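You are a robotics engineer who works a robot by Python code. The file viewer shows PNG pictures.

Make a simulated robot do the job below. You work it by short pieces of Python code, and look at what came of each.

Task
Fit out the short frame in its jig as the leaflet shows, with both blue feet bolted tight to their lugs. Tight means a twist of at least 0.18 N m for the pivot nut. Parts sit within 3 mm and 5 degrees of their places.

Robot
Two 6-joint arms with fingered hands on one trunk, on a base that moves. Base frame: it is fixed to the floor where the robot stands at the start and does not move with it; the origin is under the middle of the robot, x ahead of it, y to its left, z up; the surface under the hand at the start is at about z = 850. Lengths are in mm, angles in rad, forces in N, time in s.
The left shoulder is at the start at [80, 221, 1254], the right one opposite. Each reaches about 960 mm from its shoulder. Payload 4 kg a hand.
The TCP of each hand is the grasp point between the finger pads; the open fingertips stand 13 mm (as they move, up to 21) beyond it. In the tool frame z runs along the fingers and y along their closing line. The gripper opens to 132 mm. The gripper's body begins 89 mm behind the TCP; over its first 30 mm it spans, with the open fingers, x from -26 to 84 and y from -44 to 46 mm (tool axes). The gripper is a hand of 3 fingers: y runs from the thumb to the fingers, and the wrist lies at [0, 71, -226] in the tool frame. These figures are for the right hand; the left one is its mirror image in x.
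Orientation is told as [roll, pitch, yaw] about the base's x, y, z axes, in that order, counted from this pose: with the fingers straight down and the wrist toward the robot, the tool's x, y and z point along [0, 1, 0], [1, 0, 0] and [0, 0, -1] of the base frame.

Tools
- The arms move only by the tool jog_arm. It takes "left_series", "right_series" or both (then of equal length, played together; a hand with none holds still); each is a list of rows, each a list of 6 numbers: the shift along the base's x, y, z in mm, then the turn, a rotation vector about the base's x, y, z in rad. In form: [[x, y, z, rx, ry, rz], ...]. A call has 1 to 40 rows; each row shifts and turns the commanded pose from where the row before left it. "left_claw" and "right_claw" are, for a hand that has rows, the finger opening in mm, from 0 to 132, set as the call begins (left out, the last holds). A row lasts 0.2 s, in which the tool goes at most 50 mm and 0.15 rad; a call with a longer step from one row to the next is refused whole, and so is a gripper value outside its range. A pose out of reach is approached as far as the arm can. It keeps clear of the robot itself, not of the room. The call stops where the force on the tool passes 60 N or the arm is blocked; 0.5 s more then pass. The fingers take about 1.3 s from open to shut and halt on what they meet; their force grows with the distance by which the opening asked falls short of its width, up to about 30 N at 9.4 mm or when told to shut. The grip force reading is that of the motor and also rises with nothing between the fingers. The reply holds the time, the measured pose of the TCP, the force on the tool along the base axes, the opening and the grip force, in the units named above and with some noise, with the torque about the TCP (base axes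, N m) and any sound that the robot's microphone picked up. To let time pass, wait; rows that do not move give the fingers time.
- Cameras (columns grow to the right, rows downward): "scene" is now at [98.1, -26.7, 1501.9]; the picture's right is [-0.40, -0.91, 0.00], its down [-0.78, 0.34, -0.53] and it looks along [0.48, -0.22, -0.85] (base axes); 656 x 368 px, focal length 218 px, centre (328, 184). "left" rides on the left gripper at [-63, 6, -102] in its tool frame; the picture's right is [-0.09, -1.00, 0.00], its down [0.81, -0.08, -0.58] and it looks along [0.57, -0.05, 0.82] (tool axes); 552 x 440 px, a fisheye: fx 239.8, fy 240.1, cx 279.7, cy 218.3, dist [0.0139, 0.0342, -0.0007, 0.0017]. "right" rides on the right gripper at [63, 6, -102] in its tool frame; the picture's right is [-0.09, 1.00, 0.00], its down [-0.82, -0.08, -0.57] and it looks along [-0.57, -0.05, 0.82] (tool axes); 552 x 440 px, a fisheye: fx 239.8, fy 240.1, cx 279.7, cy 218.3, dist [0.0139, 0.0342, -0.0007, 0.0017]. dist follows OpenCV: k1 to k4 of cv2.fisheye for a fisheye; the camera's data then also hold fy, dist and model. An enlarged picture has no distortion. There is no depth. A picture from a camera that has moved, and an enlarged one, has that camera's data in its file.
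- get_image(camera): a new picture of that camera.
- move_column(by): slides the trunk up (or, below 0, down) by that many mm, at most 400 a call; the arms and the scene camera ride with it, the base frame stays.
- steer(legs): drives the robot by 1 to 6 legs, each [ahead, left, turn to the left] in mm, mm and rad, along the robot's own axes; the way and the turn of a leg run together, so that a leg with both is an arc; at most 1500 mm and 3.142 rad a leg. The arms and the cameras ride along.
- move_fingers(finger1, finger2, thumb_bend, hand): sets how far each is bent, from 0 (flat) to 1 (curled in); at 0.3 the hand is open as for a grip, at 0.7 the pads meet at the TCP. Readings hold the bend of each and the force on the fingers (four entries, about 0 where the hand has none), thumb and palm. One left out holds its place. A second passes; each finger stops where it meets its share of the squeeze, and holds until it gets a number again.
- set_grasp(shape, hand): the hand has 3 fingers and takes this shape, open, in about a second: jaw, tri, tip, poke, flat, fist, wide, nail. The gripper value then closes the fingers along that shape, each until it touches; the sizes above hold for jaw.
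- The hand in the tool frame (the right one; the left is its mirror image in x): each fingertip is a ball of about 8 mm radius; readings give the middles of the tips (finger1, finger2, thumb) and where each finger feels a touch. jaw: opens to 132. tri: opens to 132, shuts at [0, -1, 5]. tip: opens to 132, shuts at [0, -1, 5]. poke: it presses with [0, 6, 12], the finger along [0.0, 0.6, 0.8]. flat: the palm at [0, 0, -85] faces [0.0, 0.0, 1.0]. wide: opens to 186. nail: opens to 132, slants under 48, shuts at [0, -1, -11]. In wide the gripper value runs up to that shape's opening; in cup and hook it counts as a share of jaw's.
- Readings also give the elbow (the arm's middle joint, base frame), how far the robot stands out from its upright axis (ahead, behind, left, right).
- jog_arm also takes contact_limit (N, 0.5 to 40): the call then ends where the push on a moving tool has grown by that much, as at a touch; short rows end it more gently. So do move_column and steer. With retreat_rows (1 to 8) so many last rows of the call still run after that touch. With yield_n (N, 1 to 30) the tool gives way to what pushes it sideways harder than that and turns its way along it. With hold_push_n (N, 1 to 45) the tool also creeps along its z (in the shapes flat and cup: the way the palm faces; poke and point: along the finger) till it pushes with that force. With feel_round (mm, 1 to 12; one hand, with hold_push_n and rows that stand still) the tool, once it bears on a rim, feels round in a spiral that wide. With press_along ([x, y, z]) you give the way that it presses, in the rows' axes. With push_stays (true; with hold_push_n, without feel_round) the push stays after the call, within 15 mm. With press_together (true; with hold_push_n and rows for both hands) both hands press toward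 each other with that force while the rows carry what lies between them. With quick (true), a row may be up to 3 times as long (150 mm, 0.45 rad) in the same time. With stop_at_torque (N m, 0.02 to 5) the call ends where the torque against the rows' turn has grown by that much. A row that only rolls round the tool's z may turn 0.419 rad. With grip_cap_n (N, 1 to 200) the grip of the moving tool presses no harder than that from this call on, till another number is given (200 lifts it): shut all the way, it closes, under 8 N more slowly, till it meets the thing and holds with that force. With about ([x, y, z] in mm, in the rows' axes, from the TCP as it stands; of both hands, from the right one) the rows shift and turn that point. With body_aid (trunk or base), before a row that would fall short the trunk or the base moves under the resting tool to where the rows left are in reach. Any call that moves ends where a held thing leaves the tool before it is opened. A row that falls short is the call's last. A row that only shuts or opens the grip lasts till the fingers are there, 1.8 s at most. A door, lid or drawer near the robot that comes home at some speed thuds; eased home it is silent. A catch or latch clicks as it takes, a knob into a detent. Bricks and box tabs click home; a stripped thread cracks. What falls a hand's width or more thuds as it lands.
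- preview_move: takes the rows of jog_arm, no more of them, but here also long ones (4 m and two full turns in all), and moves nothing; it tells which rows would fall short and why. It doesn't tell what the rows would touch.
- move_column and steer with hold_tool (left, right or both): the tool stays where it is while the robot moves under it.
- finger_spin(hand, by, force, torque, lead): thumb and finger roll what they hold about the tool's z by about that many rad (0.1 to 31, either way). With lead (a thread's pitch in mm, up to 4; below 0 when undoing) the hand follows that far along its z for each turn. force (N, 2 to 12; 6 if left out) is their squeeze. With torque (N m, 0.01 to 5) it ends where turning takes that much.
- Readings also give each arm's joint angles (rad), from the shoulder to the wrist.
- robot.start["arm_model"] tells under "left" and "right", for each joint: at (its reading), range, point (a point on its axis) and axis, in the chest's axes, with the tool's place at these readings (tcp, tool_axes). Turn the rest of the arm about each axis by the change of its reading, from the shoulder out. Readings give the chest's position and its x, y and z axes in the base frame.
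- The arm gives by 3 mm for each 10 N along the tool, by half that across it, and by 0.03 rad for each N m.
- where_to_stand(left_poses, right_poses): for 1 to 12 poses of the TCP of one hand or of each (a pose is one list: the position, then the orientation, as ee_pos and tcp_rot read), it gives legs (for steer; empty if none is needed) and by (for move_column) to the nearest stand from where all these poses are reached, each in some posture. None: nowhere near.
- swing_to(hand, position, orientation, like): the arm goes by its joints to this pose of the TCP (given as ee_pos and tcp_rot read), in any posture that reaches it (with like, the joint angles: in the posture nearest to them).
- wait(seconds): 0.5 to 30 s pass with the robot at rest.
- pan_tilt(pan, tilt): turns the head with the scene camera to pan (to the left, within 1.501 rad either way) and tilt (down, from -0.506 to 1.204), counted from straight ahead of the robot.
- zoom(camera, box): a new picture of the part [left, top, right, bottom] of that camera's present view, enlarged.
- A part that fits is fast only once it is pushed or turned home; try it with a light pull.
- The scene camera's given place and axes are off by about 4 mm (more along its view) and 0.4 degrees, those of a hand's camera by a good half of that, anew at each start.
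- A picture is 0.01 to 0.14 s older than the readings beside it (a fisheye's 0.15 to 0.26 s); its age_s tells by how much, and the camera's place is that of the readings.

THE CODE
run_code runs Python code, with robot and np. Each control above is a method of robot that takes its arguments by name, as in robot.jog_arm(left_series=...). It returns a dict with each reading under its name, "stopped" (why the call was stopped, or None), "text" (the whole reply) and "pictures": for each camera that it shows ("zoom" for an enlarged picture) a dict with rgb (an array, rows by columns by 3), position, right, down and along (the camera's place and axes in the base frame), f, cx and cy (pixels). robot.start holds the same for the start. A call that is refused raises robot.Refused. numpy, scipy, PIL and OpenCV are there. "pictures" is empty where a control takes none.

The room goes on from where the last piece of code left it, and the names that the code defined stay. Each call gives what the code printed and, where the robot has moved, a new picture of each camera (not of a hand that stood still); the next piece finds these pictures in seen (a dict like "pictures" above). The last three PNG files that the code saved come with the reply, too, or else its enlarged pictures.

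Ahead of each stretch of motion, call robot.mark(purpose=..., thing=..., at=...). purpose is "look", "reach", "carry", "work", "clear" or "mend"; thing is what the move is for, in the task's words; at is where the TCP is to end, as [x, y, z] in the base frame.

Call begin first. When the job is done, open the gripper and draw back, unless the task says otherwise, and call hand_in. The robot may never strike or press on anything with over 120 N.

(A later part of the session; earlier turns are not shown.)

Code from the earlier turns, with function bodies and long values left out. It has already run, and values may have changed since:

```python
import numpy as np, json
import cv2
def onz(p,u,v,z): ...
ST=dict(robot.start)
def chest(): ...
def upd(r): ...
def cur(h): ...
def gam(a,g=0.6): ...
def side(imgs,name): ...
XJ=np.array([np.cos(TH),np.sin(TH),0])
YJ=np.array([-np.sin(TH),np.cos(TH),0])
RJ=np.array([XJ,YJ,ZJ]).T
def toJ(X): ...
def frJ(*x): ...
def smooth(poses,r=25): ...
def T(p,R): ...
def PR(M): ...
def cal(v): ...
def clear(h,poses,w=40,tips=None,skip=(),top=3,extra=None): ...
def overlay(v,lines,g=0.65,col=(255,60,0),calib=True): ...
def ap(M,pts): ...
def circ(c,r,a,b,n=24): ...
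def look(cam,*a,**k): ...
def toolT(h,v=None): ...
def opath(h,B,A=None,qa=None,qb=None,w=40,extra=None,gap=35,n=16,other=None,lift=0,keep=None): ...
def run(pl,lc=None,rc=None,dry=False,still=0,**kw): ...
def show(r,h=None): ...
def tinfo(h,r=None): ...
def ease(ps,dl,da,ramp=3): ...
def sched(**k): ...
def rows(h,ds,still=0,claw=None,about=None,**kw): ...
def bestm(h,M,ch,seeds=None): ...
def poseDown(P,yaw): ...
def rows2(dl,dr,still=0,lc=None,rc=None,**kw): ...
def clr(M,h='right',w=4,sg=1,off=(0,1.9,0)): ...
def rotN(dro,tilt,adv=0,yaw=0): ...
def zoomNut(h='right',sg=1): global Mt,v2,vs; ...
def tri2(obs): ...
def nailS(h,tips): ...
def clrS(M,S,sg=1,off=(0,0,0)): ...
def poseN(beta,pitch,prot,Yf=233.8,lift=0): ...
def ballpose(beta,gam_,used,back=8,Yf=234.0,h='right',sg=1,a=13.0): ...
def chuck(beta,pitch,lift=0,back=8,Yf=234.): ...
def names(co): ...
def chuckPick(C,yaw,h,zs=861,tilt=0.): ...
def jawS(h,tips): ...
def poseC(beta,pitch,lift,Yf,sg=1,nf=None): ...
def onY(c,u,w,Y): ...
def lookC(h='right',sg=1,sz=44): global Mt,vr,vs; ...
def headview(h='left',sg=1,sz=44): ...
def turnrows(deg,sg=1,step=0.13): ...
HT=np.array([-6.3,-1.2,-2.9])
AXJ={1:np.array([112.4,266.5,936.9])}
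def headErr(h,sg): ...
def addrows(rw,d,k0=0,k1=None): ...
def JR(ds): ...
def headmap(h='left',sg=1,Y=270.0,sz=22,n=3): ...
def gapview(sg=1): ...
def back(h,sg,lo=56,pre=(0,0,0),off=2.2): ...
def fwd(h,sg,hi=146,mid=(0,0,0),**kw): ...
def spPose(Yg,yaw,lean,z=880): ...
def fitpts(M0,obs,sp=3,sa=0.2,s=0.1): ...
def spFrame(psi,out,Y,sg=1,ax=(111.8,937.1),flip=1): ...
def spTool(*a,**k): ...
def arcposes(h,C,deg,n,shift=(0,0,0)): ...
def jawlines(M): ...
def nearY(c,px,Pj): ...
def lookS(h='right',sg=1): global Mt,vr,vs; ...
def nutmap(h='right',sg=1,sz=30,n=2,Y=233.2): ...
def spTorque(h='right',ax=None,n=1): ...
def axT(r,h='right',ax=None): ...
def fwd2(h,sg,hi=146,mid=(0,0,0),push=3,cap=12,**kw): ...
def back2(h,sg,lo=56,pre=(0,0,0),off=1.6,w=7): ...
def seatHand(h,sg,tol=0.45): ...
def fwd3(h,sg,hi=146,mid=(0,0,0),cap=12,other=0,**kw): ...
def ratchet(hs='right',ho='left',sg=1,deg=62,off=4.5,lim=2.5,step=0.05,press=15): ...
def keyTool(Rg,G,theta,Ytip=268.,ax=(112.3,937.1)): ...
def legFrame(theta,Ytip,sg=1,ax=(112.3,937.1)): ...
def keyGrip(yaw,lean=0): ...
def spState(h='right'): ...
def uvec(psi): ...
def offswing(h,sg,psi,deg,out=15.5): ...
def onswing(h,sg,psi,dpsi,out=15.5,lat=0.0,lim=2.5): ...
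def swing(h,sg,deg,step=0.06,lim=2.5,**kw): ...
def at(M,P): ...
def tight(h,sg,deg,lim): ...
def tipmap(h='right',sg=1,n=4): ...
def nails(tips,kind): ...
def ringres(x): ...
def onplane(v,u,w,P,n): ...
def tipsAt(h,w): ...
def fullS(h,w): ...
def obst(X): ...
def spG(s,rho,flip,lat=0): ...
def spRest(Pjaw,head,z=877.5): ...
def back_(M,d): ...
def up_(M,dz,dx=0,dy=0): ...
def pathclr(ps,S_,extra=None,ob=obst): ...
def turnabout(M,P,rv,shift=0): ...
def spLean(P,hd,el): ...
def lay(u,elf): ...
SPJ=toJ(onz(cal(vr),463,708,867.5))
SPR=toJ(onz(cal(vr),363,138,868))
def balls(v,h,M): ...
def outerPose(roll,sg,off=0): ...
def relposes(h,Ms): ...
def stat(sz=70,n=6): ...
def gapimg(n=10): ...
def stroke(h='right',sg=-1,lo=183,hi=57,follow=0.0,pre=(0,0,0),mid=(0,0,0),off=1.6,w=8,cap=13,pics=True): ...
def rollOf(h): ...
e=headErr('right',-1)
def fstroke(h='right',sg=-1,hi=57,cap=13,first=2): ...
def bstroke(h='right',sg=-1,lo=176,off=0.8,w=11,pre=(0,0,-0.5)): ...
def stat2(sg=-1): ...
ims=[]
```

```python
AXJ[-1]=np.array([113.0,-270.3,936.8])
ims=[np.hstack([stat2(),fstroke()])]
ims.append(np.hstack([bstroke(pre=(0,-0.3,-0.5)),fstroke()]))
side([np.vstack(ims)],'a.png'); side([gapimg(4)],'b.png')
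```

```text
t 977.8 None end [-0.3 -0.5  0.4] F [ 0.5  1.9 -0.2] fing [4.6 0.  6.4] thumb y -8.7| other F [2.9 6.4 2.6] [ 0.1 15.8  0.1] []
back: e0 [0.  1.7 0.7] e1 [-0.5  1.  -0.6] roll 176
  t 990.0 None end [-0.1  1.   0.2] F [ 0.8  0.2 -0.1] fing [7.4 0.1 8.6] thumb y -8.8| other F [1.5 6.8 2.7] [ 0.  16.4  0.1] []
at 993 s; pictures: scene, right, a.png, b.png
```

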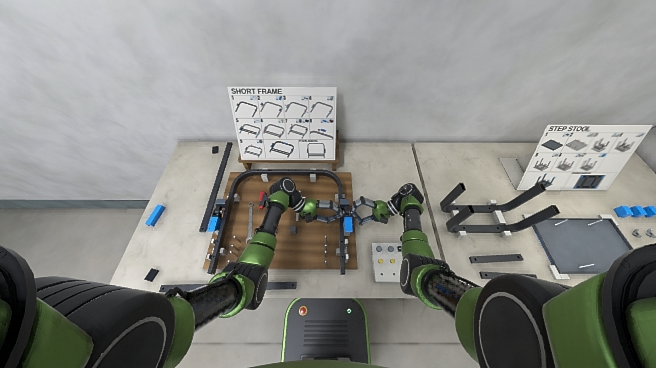

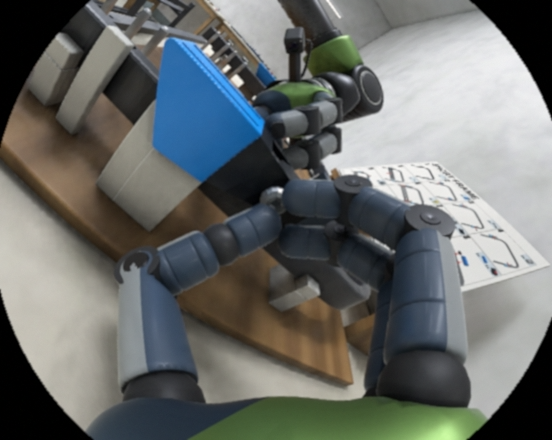

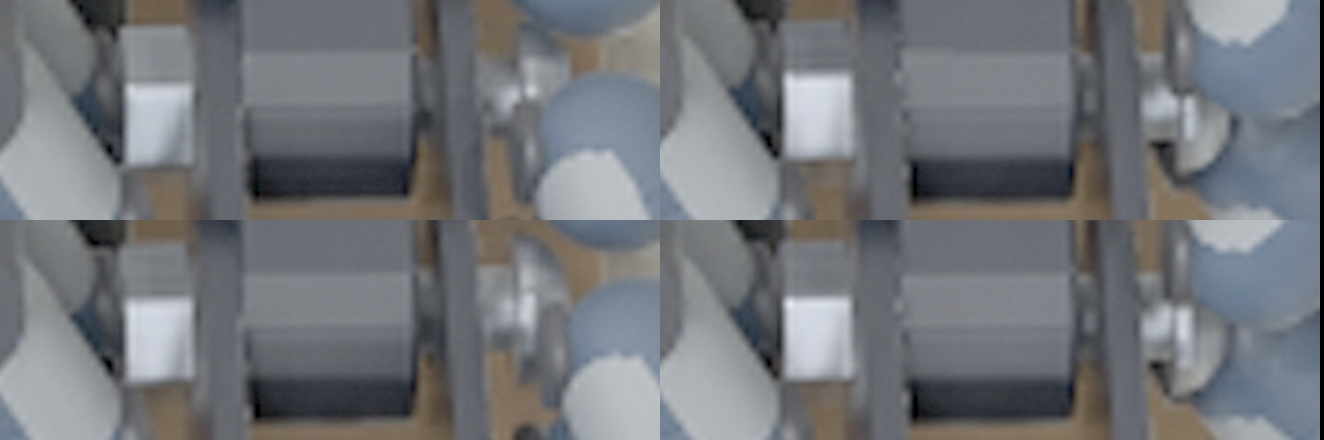

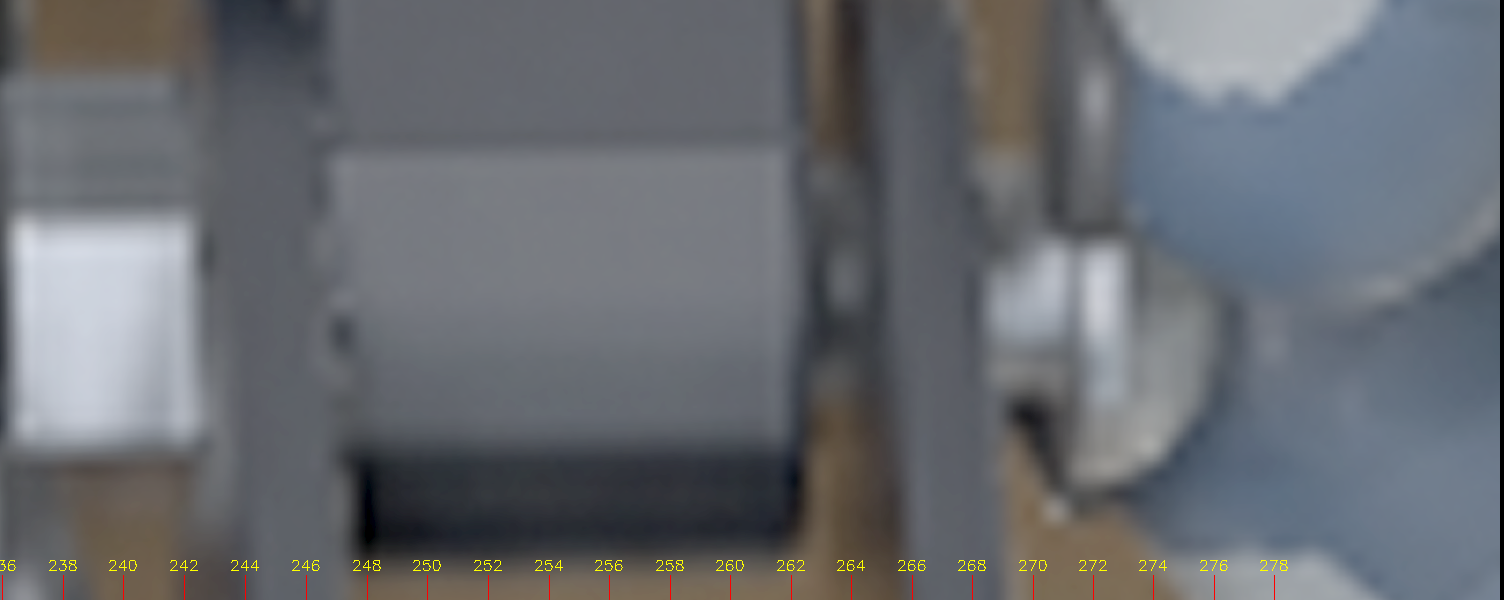

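```python
def both(Y): return np.hstack([gam(look('scene',frJ([112,-248,937]),56,out=1100,n=2)['rgb'],0.55)[330:770],headmap('right',-1,Y=Y,sz=22,n=1)])
AXJ[-1][1]=-269.8
upd(robot.jog_arm(right_series=JR([(0,0,0)]*2),right_claw=18)); A_=both(276)
bstroke(lo=157,off=0.0,w=18,pre=(0,0,-0.5)); B_=both(276)
fstroke(); upd(robot.jog_arm(right_series=JR([(0,0,0)]*2),right_claw=18)); C_=both(275.7)
side([np.vstack([A_,B_,C_])],'a.png')
```

```text
back: e0 [-0.5  1.1  1. ] e1 [ 0.3 -0.8  0.4] roll 157
  t 1010.4 None end [-0.6  0.9  0. ] F [ 1.   0.8 -0.8] fing [7.5 0.  5.1] thumb y -9.7| other F [1.6 7.1 2.8] [ 0.1 15.8  0. ] []
at 1015 s; pictures: scene, right, a.png
```

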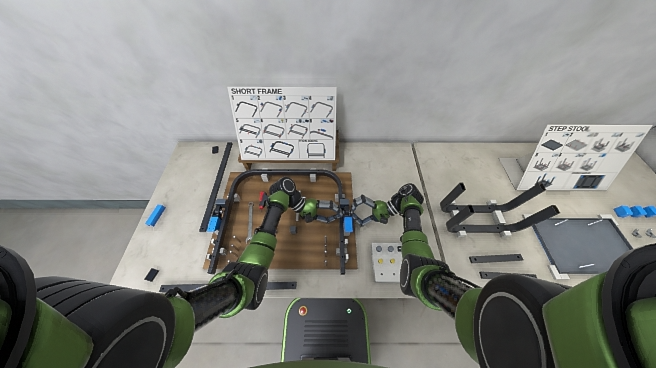

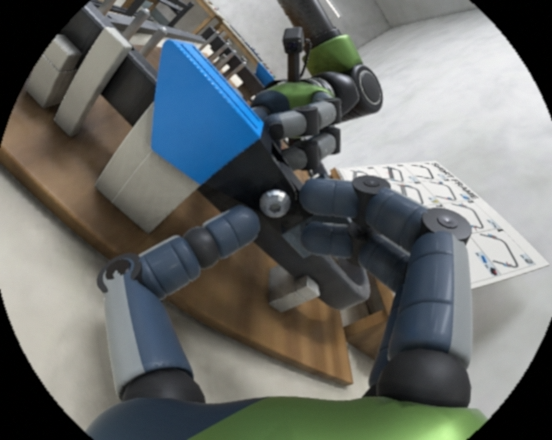

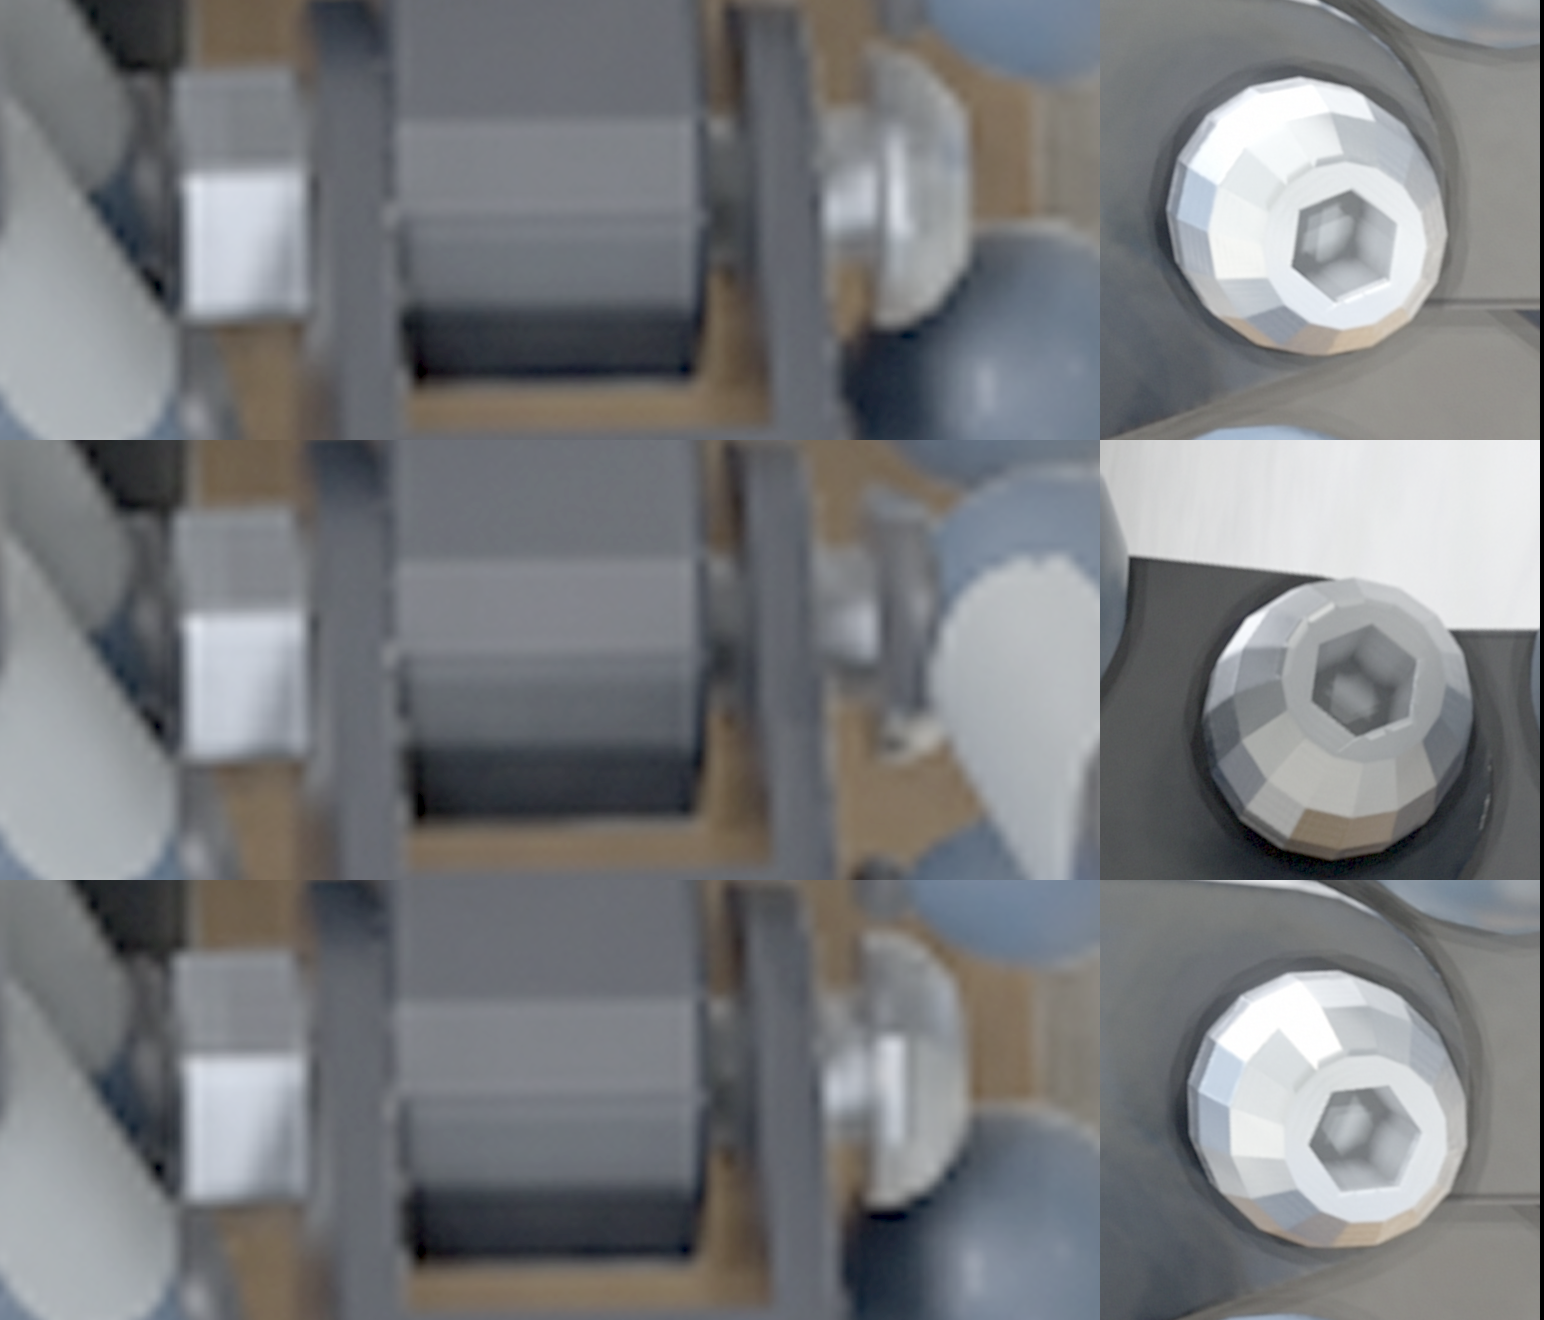

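```python
def prof(im,y0,y1,x0,x1): return im[y0:y1,x0:x1].astype(float)
for nm,im in(('A',A_),('C',C_)):
    p=prof(im,150,210,930,1010); g=(p[...,2]-p[...,0]*0.8).mean(0); lo,hi=g[-15:].mean(),g[:15].mean(); x=930+np.sum((g-lo)/(hi-lo))
    p=prof(im,200,290,150,230).mean(2).mean(0); l2,h2=p[:20].min(),p[-20:].mean(); x2=150+np.interp(0.5,(p[15:50]-l2)/(h2-l2),np.arange(15,50))
    p=prof(im,280,310,840,900); g=(p[...,2]-p[...,0]*0.8).mean(0); x3=840+np.argmax(np.diff(cv2.GaussianBlur(g[None],(0,0),2)[0]))
    print(nm,round(x,1),round(x2,1),x3)
side([np.vstack([cv2.resize(A_[20:360,780:1020],None,fx=3,fy=1.2),cv2.resize(C_[20:360,780:1020],None,fx=3,fy=1.2)])],'a.png')
```

```text
A 972.2 185.0 874
C 964.3 184.6 870
at 1015 s; pictures: a.png
```

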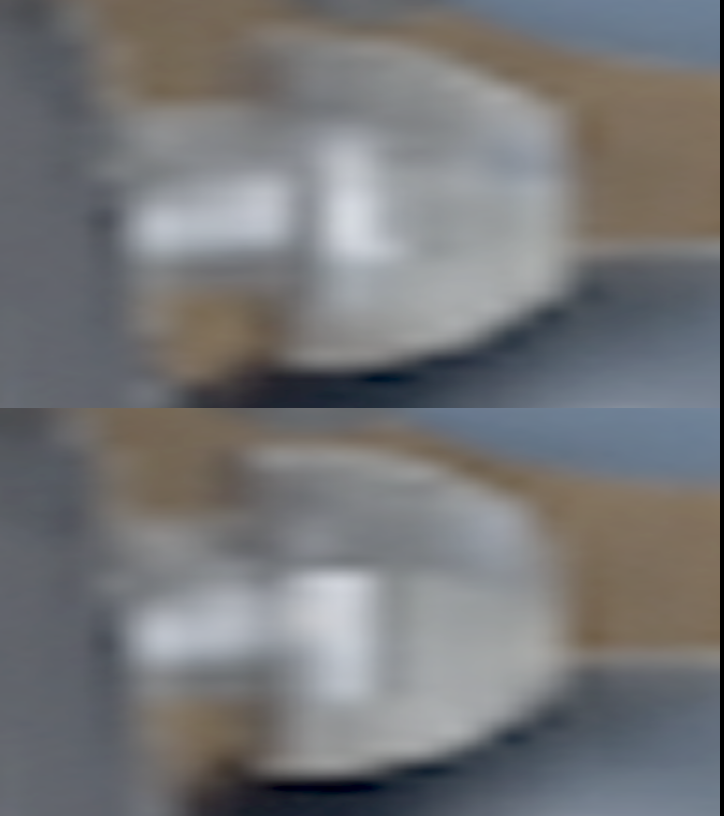

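```python
ims=[]
def stat2(sg=-1): return None
for k in range(5):
    AXJ[-1][1]=-269.5
    bstroke(lo=176,off=0.0,w=17,pre=(0.2,-0.1,-0.9)); fstroke()
    ff=np.array(ST['right_finger forces'])
    if ff[4]<2 or ST['stopped'] or ST['right_fingertips'][2][1]>-5.5: break
side([gapimg(4)],'b.png')
```

```text
back: e0 [-0.9 -0.2  0.6] e1 [-0.8 -0.3  0.6] roll 176
  t 1026.2 None end [-0.6  0.   0.7] F [-0.1 -0.   0.4] fing [7.3 0.  5.4] thumb y -8.4| other F [2.9 7.5 3.1] [ 0.1 16.5  0. ] []
back: e0 [-0.6 -0.6  0.3] e1 [-0.6 -0.6  0.3] roll 176
  t 1036.3 None end [-0.3  0.2  0.5] F [0.6 1.4 0.4] fing [5.8 0.  6.5] thumb y -8.7| other F [1.4 6.6 2. ] [ 0.  16.6  0.1] []
back: e0 [-1.3  1.   1.5] e1 [ 0.1 -0.1  0.4] roll 176
  t 1047.0 None end [ 1.1 -0.5  0.5] F [-0.4  1.2  1.6] fing [9.3 0.1 4.6] thumb y -10.4| other F [2.3 6.9 1.9] [0.  0.1 0.1] []
back: e0 [-1.4  0.8  1.3] e1 [ 0.7 -1.6  0.8] roll 176
  t 1057.6 None end [-0.3  0.5 -0.1] F [1.1 1.9 0. ] fing [7.2 0.  8.7] thumb y -9.1| other F [2.6 6.4 1.8] [0. 0. 0.] []
back: e0 [ 0.1 -0.8  0.9] e1 [ 0.4 -0.8  0.8] roll 176
  t 1068.3 None end [ 0.2  1.3 -0. ] F [ 0.1  1.2 -0.3] fing [8.  0.  9.8] thumb y -10.4| other F [0.6 6.3 2.2] [0.1 0.  0. ] []
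at 1070 s; pictures: scene, right, b.png
```

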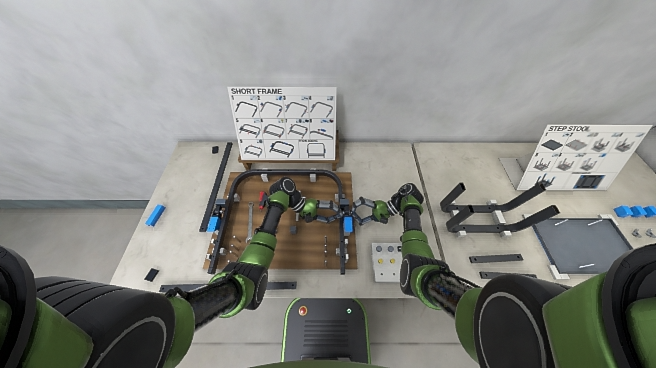

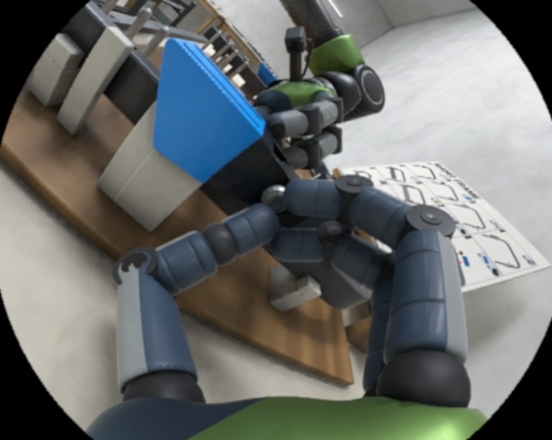

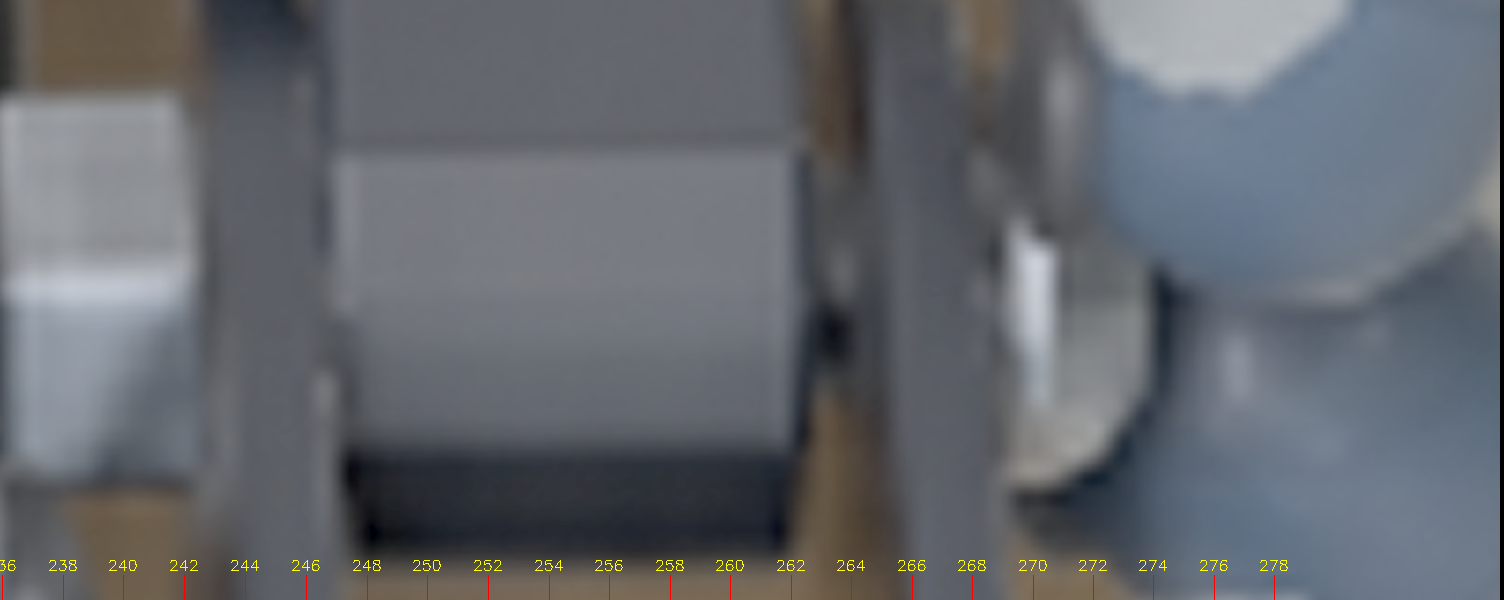

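```python
ims=[]
for k in range(2):
    AXJ[-1][1]=-269.2
    bstroke(lo=176,off=0.6,w=16,pre=(0,0,-0.3)); fstroke(); ims.append(gapimg(2)[60:600])
    ff=np.array(ST['right_finger forces'])
    if ff[4]<2 or ST['stopped'] or ST['right_fingertips'][2][1]>-5.5: break
side([np.vstack(ims)],'b.png')
```

```text
back: e0 [ 0.6 -0.1 -0.5] e1 [ 0.5 -0.1 -0.5] roll 176
  t 1081.8 None end [-0.4 -0.3  0.2] F [ 0.6 -1.  -0.5] fing [7.6 0.1 9. ] thumb y -9.6| other F [-0.3  7.2  2.5] [0.1 0.1 0. ] []
back: e0 [-1.2  0.8 -0.2] e1 [1.  0.3 0. ] roll 176
  t 1095.0 None end [-0.  -1.5  0. ] F [ 0.6  1.9 -0.4] fing [ 7.6  0.  18.1] thumb y -8.2| other F [0.9 5.9 1.9] [0. 0. 0.] []
at 1096 s; pictures: scene, b.png
```

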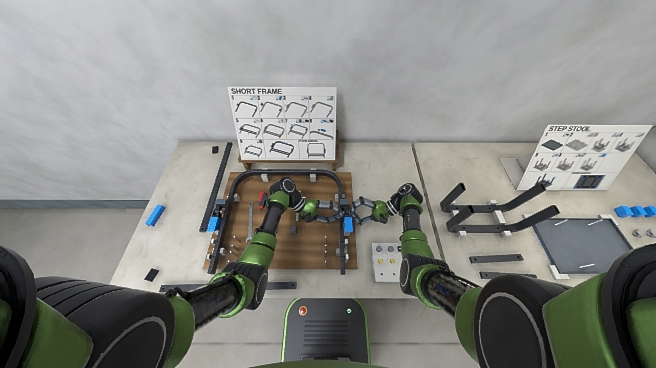

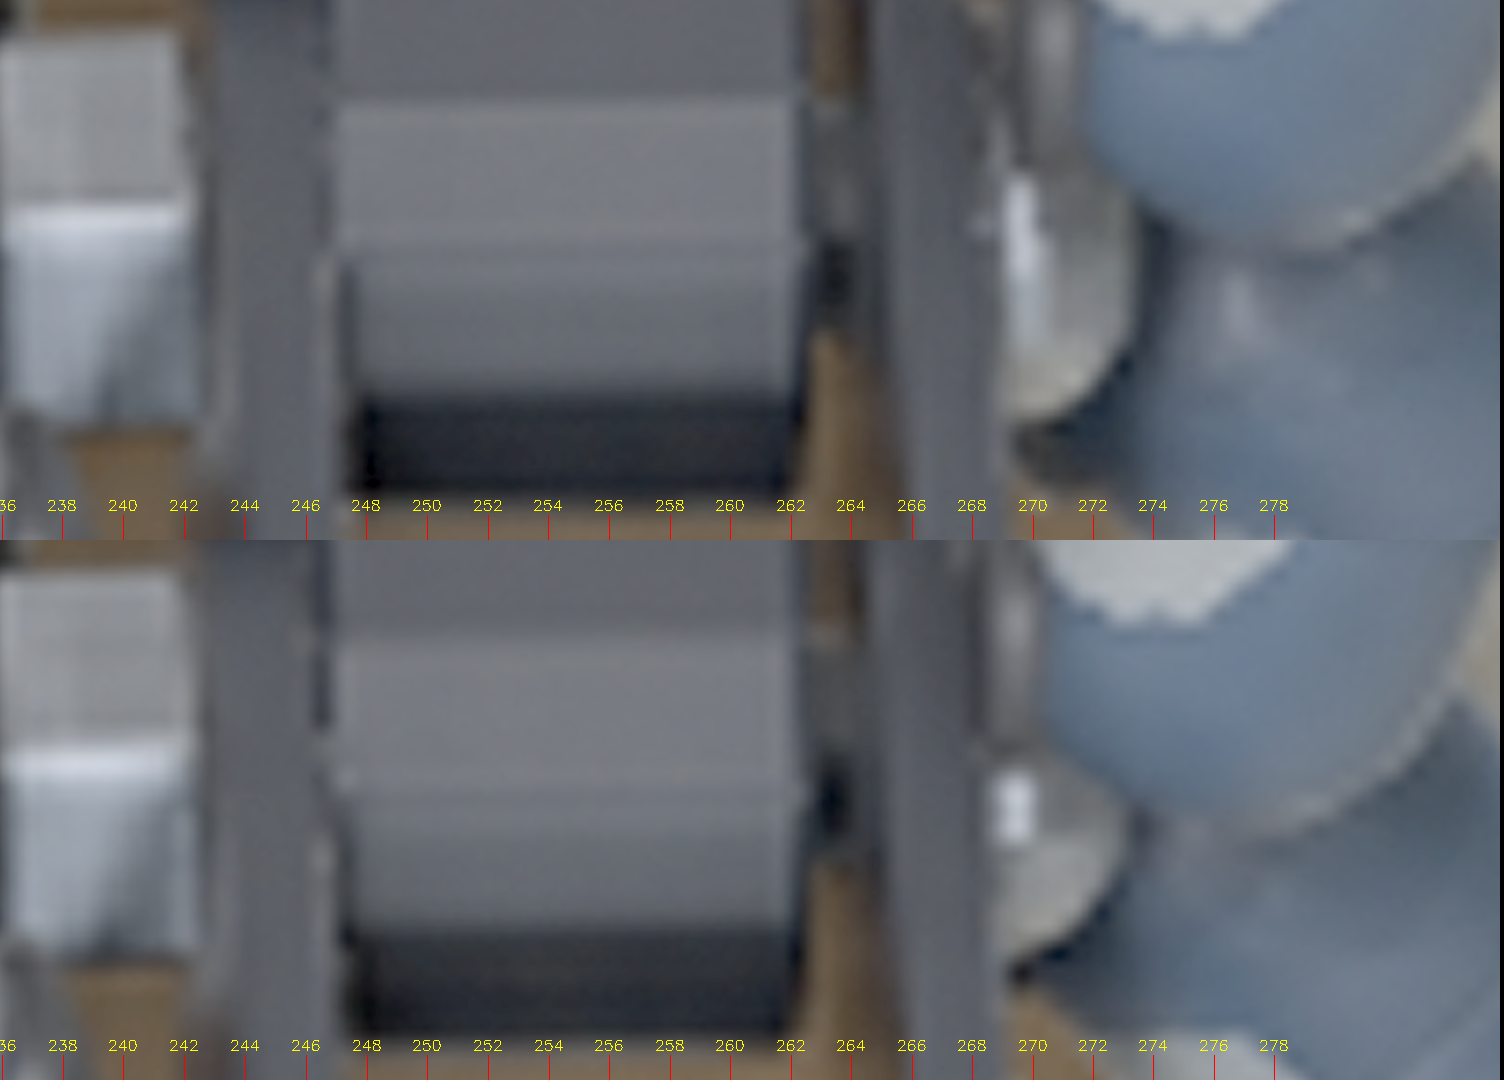

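```python
AXJ[-1][1]=-269.1
bstroke(lo=176,off=0.8,w=16,pre=(0,0,-0.3))
h='right'; hp=ap(T(*cur(h)),[HT*[-1,1,1]])[0]
r=robot.jog_arm(right_series=JR([(0,0,0,0,0,0)]*2+turnrows(57-rollOf(h),1,0.12)),right_claw=0,about=(hp-cur(h)[0]).round(2).tolist(),grip_cap_n=13,yield_n=1.5,stop_at_torque=0.09); show(r); tinfo('right',r); print(rollOf(h))
side([gapimg(2)[60:600],gam(look('scene',frJ([80,-252,945]),130,out=540,n=1)['rgb'])][:1],'a.png'); side([gam(look('right',frJ([85,-268,935]),120,out=700,n=1)['rgb'])],'b.png')
```

```text
back: e0 [-1.8  0.6 -0.2] e1 [ 0.9 -1.3 -0.3] roll 176
t=1111.2 stop=stopped in row 21 (right hand): the torque grew by the amount asked; the commanded pose is now the measured one
 left J[102.7, -221.8, 942.6] F(J)[-0.1, 4.1, 0.9] T(J)[0.0, -0.01, 0.02] w 0.0 gf 5.1 q [-0.14, 0.18, 1.25, 0.79, -1.79, -1.19]
 right J[122.3, -263.7, 935.6] F(J)[0.5, 3.2, 0.2] T(J)[-0.03, -0.07, -0.05] w 0.1 gf 4.7 q [0.22, 0.24, 1.06, -2.36, 1.87, 1.57]
  >> stops so far: 1 | stopped in row 21 (right hand): the torque grew by the amount asked; the commanded pose is now the measured one
  tipsJ [[116.6, -273.2, 949.1], [136.3, -275.0, 935.0], [119.8, -276.9, 928.3]] TCP [ 122.6 -263.6  935.4]
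   ['right_touch: [[9.3, 4.4, -3.9], -, [3.8, -5.9, -3.8]]'] tips [[11.7, 9.4, -9.5], [-12.2, 5.9, -11.6], [-0.6, -7.6, -13.2]] F [8.2, 0.2, 0.0, 0.0, 26.6, 0.0]
62.62731558134783
at 1116 s; pictures: scene, right, a.png, b.png
```

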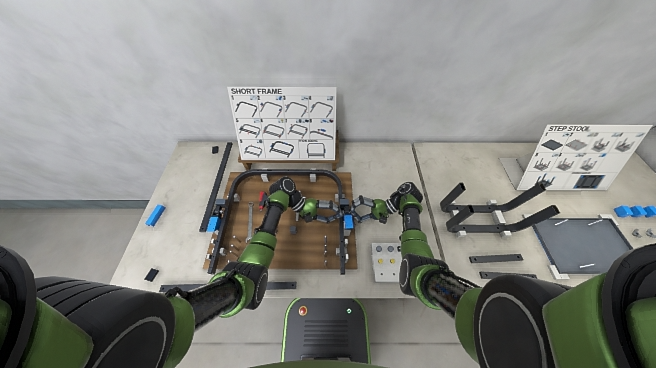

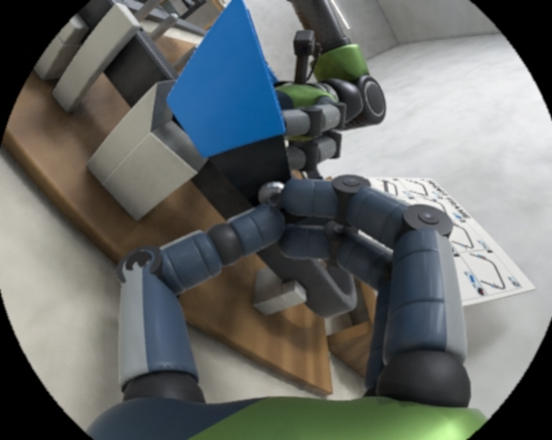

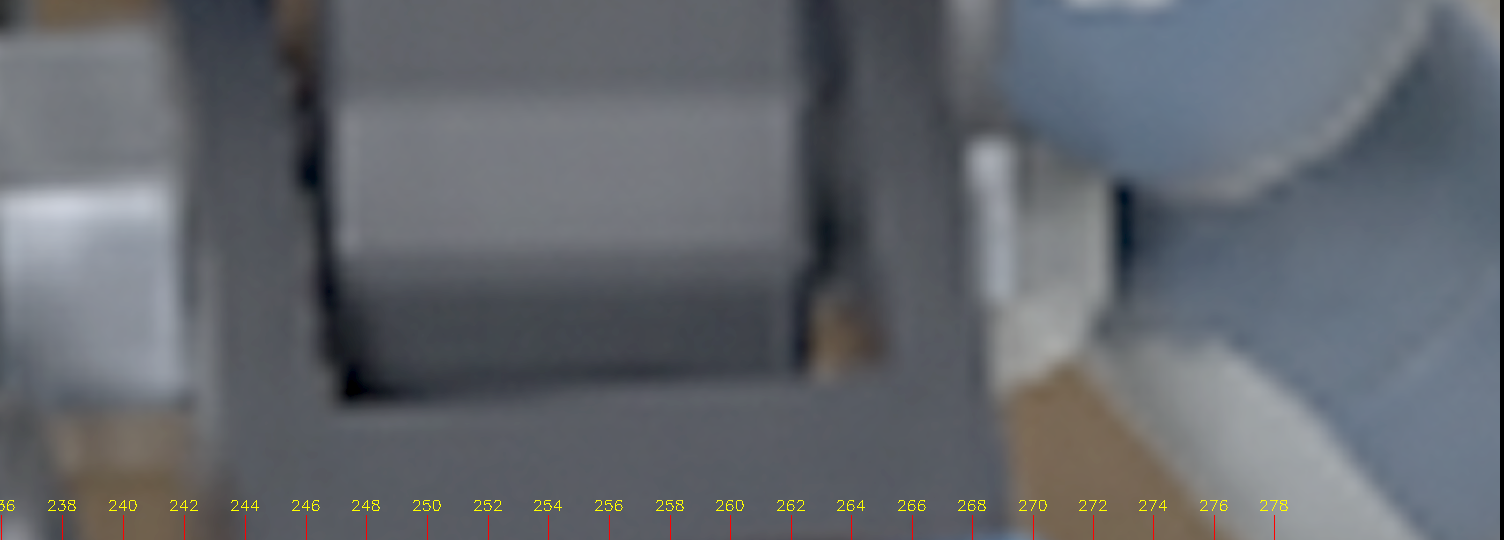

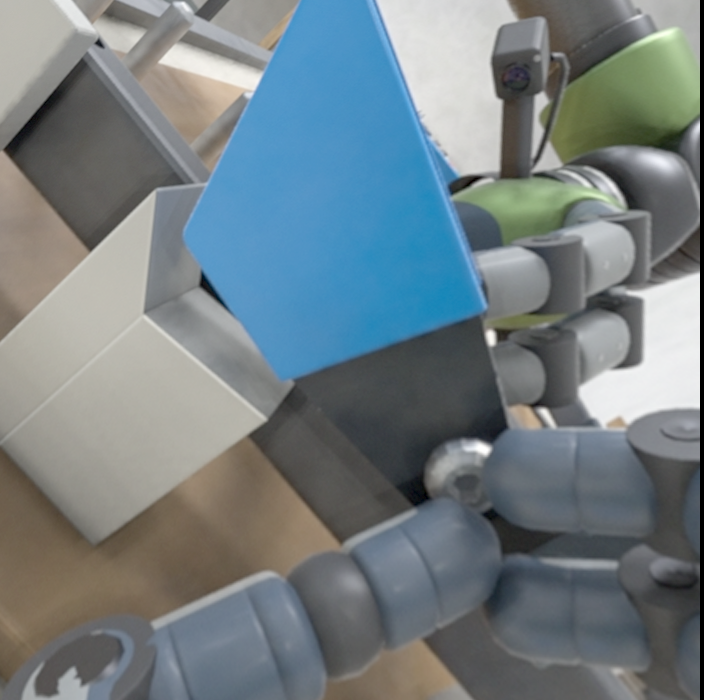

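```python
robot.mark(purpose='work',thing='right foot: lower it onto its rest and let go of the bolt',at=outerPose(85,-1,12)[:3,3].round().tolist())
r=rows('left',[(0,5,0),(0,9,1),(0,8,3)])
hp=ap(T(*cur('right')),[HT*[-1,1,1]])[0]
r=robot.jog_arm(right_series=JR(turnrows(24,1,0.07)+[(0,0,0)]),about=(hp-cur('right')[0]).round(2).tolist(),yield_n=1.5); show(r)
r=rows('right',[(0,0,0),(0,-4,0),(0,-8,0)],still=2,claw=18)
a=look('scene',frJ([85,-245,940]),130,out=800,n=4); b=look('right',frJ([85,-268,935]),120,out=800,n=2)
side([gam(a['rgb']),gam(b['rgb'])],'a.png')
```

```text
t=1117.7 stop=None
 left J[101.8, -200.6, 946.6] F(J)[-0.4, -0.3, -0.3] T(J)[0.01, 0.02, -0.01] w 0.0 gf 5.7 q [-0.09, 0.17, 1.27, 0.78, -1.83, -1.22]
  >> stops so far: 1
t=1119.8 stop=None
 left J[101.7, -201.0, 946.6] F(J)[-0.3, 0.3, 0.3] T(J)[-0.01, 0.01, 0.01] w 0.0 gf 5.6 q [-0.09, 0.17, 1.27, 0.78, -1.83, -1.22]
 right J[123.5, -263.8, 938.1] F(J)[-0.1, 0.4, -0.1] T(J)[-0.01, 0.02, -0.02] w 0.1 gf 4.9 q [0.23, 0.14, 1.23, -2.32, 1.66, 1.29]
  >> stops so far: 1
t=1122.5 stop=None
 right J[123.0, -277.3, 939.6] F(J)[0.2, -0.3, 0.8] T(J)[0.0, 0.0, 0.03] w 17.7 gf 0.0 q [0.26, 0.14, 1.22, -2.33, 1.68, 1.27]
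  >> stops so far: 1
at 1125 s; pictures: scene, right, left, a.png
```

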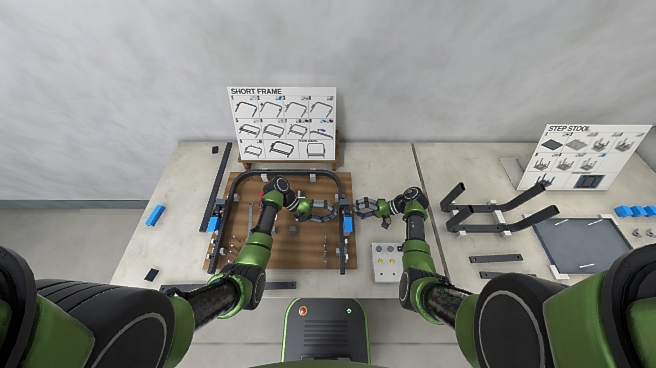

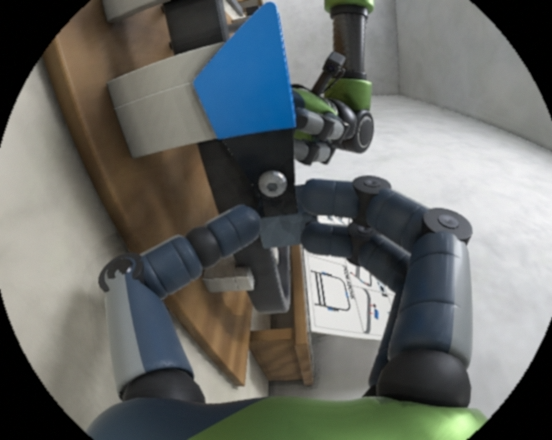

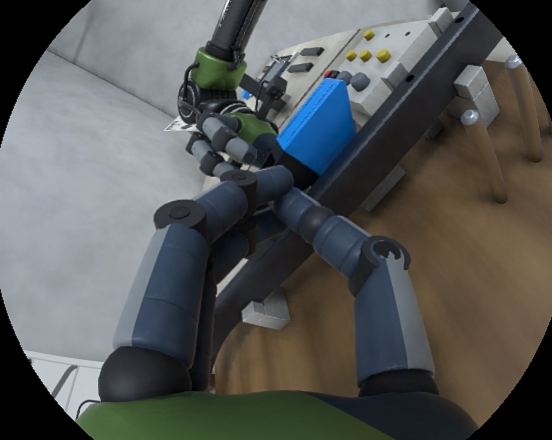

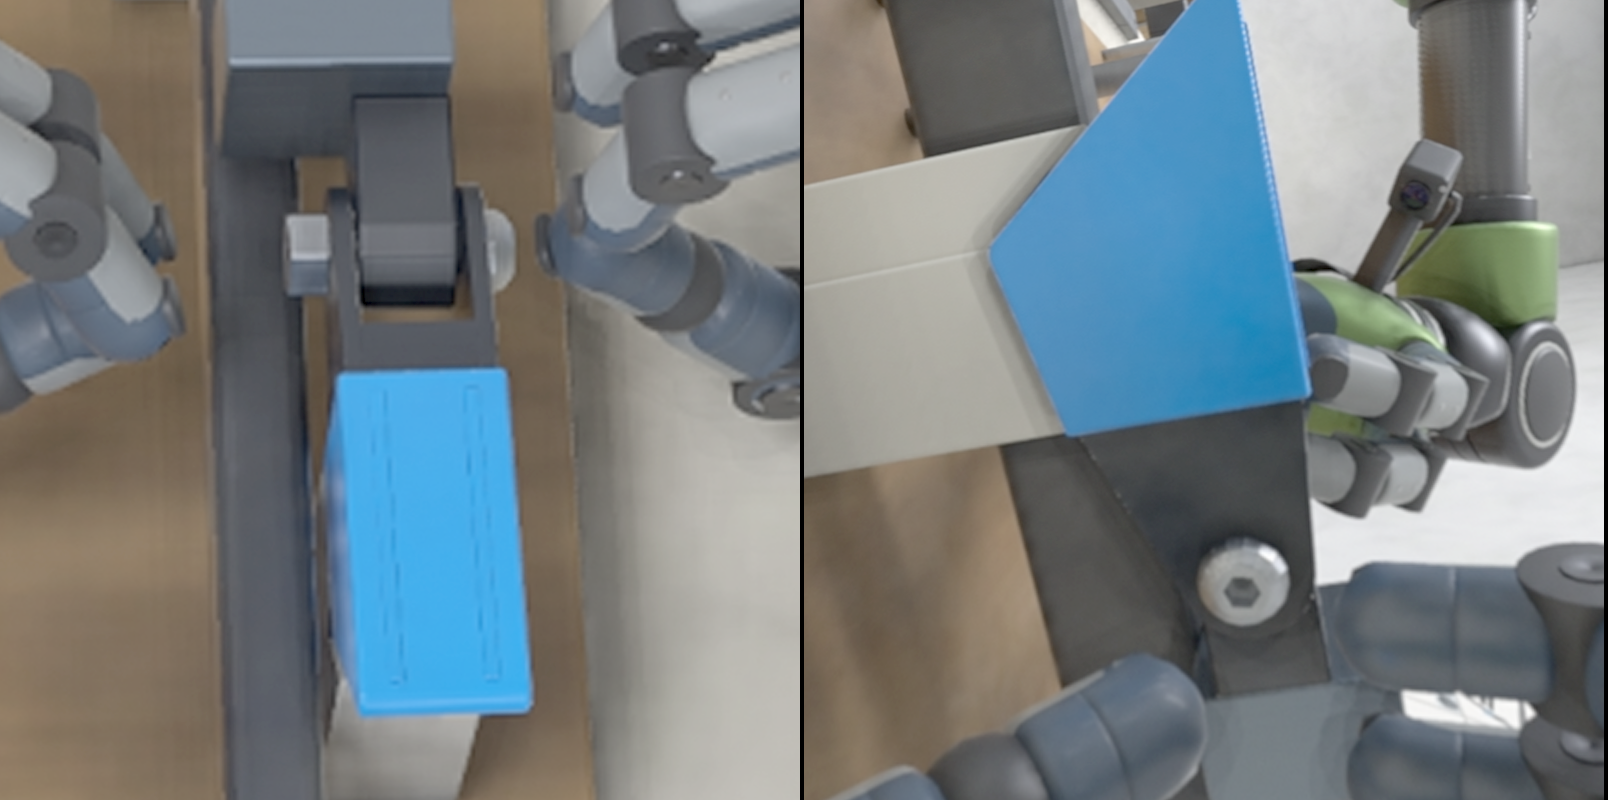

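```python
for px in[(338,374),(504,368),(530,705),(362,710)]: print(toJ(onz(cal(a),*px,951.3)).round(1))
print('lug',[toJ(onz(cal(a),*px,947.3)).round(1) for px in[(358,100),(448,98)]],'cradle',[toJ(onz(cal(a),*px,928)).round(1) for px in[(340,680),(480,716)]])
hdS=np.degrees(np.arctan2(SPR[1]-SPJ[1],SPR[0]-SPJ[0])); uS=np.array([np.cos(np.radians(hdS)),np.sin(np.radians(hdS)),0]); print(hdS)
GP=SPJ+uS*62; PK=poseDown([GP[0],GP[1],861-2.0],hdS-90)
print(toJ(PK[:3,3]),bestm('left',PK,chest()))
tp25=np.array([[-12,21,-8],[12,21,-8],[0,-21,-8.]]); print(pathclr([PR(PK)],nailS('left',tp25))[0])
```

```text
[  84.3 -241.1  951.3]
[  85.1 -267.5  951.3]
[  28.4 -268.6  951.3]
[  28.1 -242.5  951.3]
lug [array([ 134.4, -246.6,  947.3]), array([ 134.6, -261.3,  947.3])] cradle [array([  41.4, -241.2,  928. ]), array([  34.9, -263.3,  928. ])]
8.38987913428993
[ 82.01 142.18 859.  ] (0.36, [0.07, -0.04, 0.0, 1.65, -0.7, -1.65, -1.53])
[ 8.8 -2.5 34.3 44.4 58.  83.6 27.8]
at 1125 s; pictures: none, as the robot has not moved
```

```python
robot.mark(purpose='reach',thing='spanner',at=PK[:3,3].round().tolist())
A1=(cur('left')[0]+RJ@[0,14,16],cur('left')[1])
pl=opath('left',PR(up_(PK,108)),A=A1,qb=np.array([0.07,-0.1,0,1.9,-0.7,-1.85,-1.5]),w=4,gap=35); pl=ease(smooth([cur('left')]+pl[::4],15),42,0.13); clear('left',pl[2:],w=4)
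r=run({'left':pl}); r=robot.set_grasp(shape='nail',hand='left'); show(r,'left')
pl=ease(relposes('left',[up_(PK,22)]),16,0.1)
r=run(sched(left=(pl,3)),lc=26,still=2); tinfo('left',r)
vl=look('left',frJ([60,139,866]),130,out=900,n=2); Ml=toolT('left')
ln=[[frJ(np.r_[(SPJ+uS*s)[:2]+w_*np.interp(s,[13,152],[7.9,5])*np.array([-uS[1],uS[0]]),866.4]) for s in(13,152)] for w_ in(-1,1)]
side([overlay(vl,ln+[circ(frJ(SPJ),13.7,XJ,YJ)])],'a.png')
```

```text
clear left [('caps', (33.7, 3, 38)), ('blockR', (34.8, 0, 14)), ('key', (38.2, 6, 28))]
 left: 16 rows, ik err 0.0000, margins [1.78 0.45 0.63 2.08 0.12 1.26], end q [ 0.07 -0.01  0.    1.94 -0.74 -1.89 -1.74], elbow zmin 1110
t=1131.2 stop=None
 left J[83.6, 141.7, 967.7] F(J)[-0.1, -0.4, -0.2] T(J)[0.0, 0.0, 0.02] w 0.0 gf 6.1 q [0.06, -0.01, 1.94, -0.74, -1.89, -1.74]
  >> stops so far: 1
  left J [ 83.6 141.7 967.7]  miss(J) [ 1.6 -0.5  0.7] rot miss [-1. -2. -1.]
t=1132.3 stop=None
 left J[83.5, 141.4, 967.6] F(J)[-0.3, -0.1, -0.1] T(J)[-0.02, -0.02, -0.02] w 131.2 gf 0.1 q [0.06, -0.01, 1.94, -0.74, -1.89, -1.74]
  >> stops so far: 1
 left: 12 rows, ik err 0.0000, margins [1.8  0.42 0.63 2.12 0.12 1.26], end q [ 0.06 -0.04  0.    1.71 -0.7  -1.7  -1.57], elbow zmin 1109
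t=1137.3 stop=None
 left J[81.4, 142.9, 880.8] F(J)[-0.0, 0.8, 0.4] T(J)[-0.01, -0.0, -0.04] w 27.1 gf 0.1 q [0.06, -0.04, 1.72, -0.7, -1.7, -1.57]
  >> stops so far: 1
  left J [ 81.4 142.9 880.8]  miss(J) [-1.1  1.   0.2] rot miss [-2. -3. -2.]
  tipsJ [[72.3, 119.9, 891.0], [96.3, 123.5, 891.1], [78.4, 163.6, 892.4]] TCP [ 81.3 142.7 880.7]
   [] tips [[-12.2, 21.3, -10.3], [12.1, 21.2, -10.3], [0.1, -21.1, -11.7]] F [0.0, 0.0, 0.1, 0.0, 0.1, 0.0]
at 1137 s; pictures: scene, left, a.png
```

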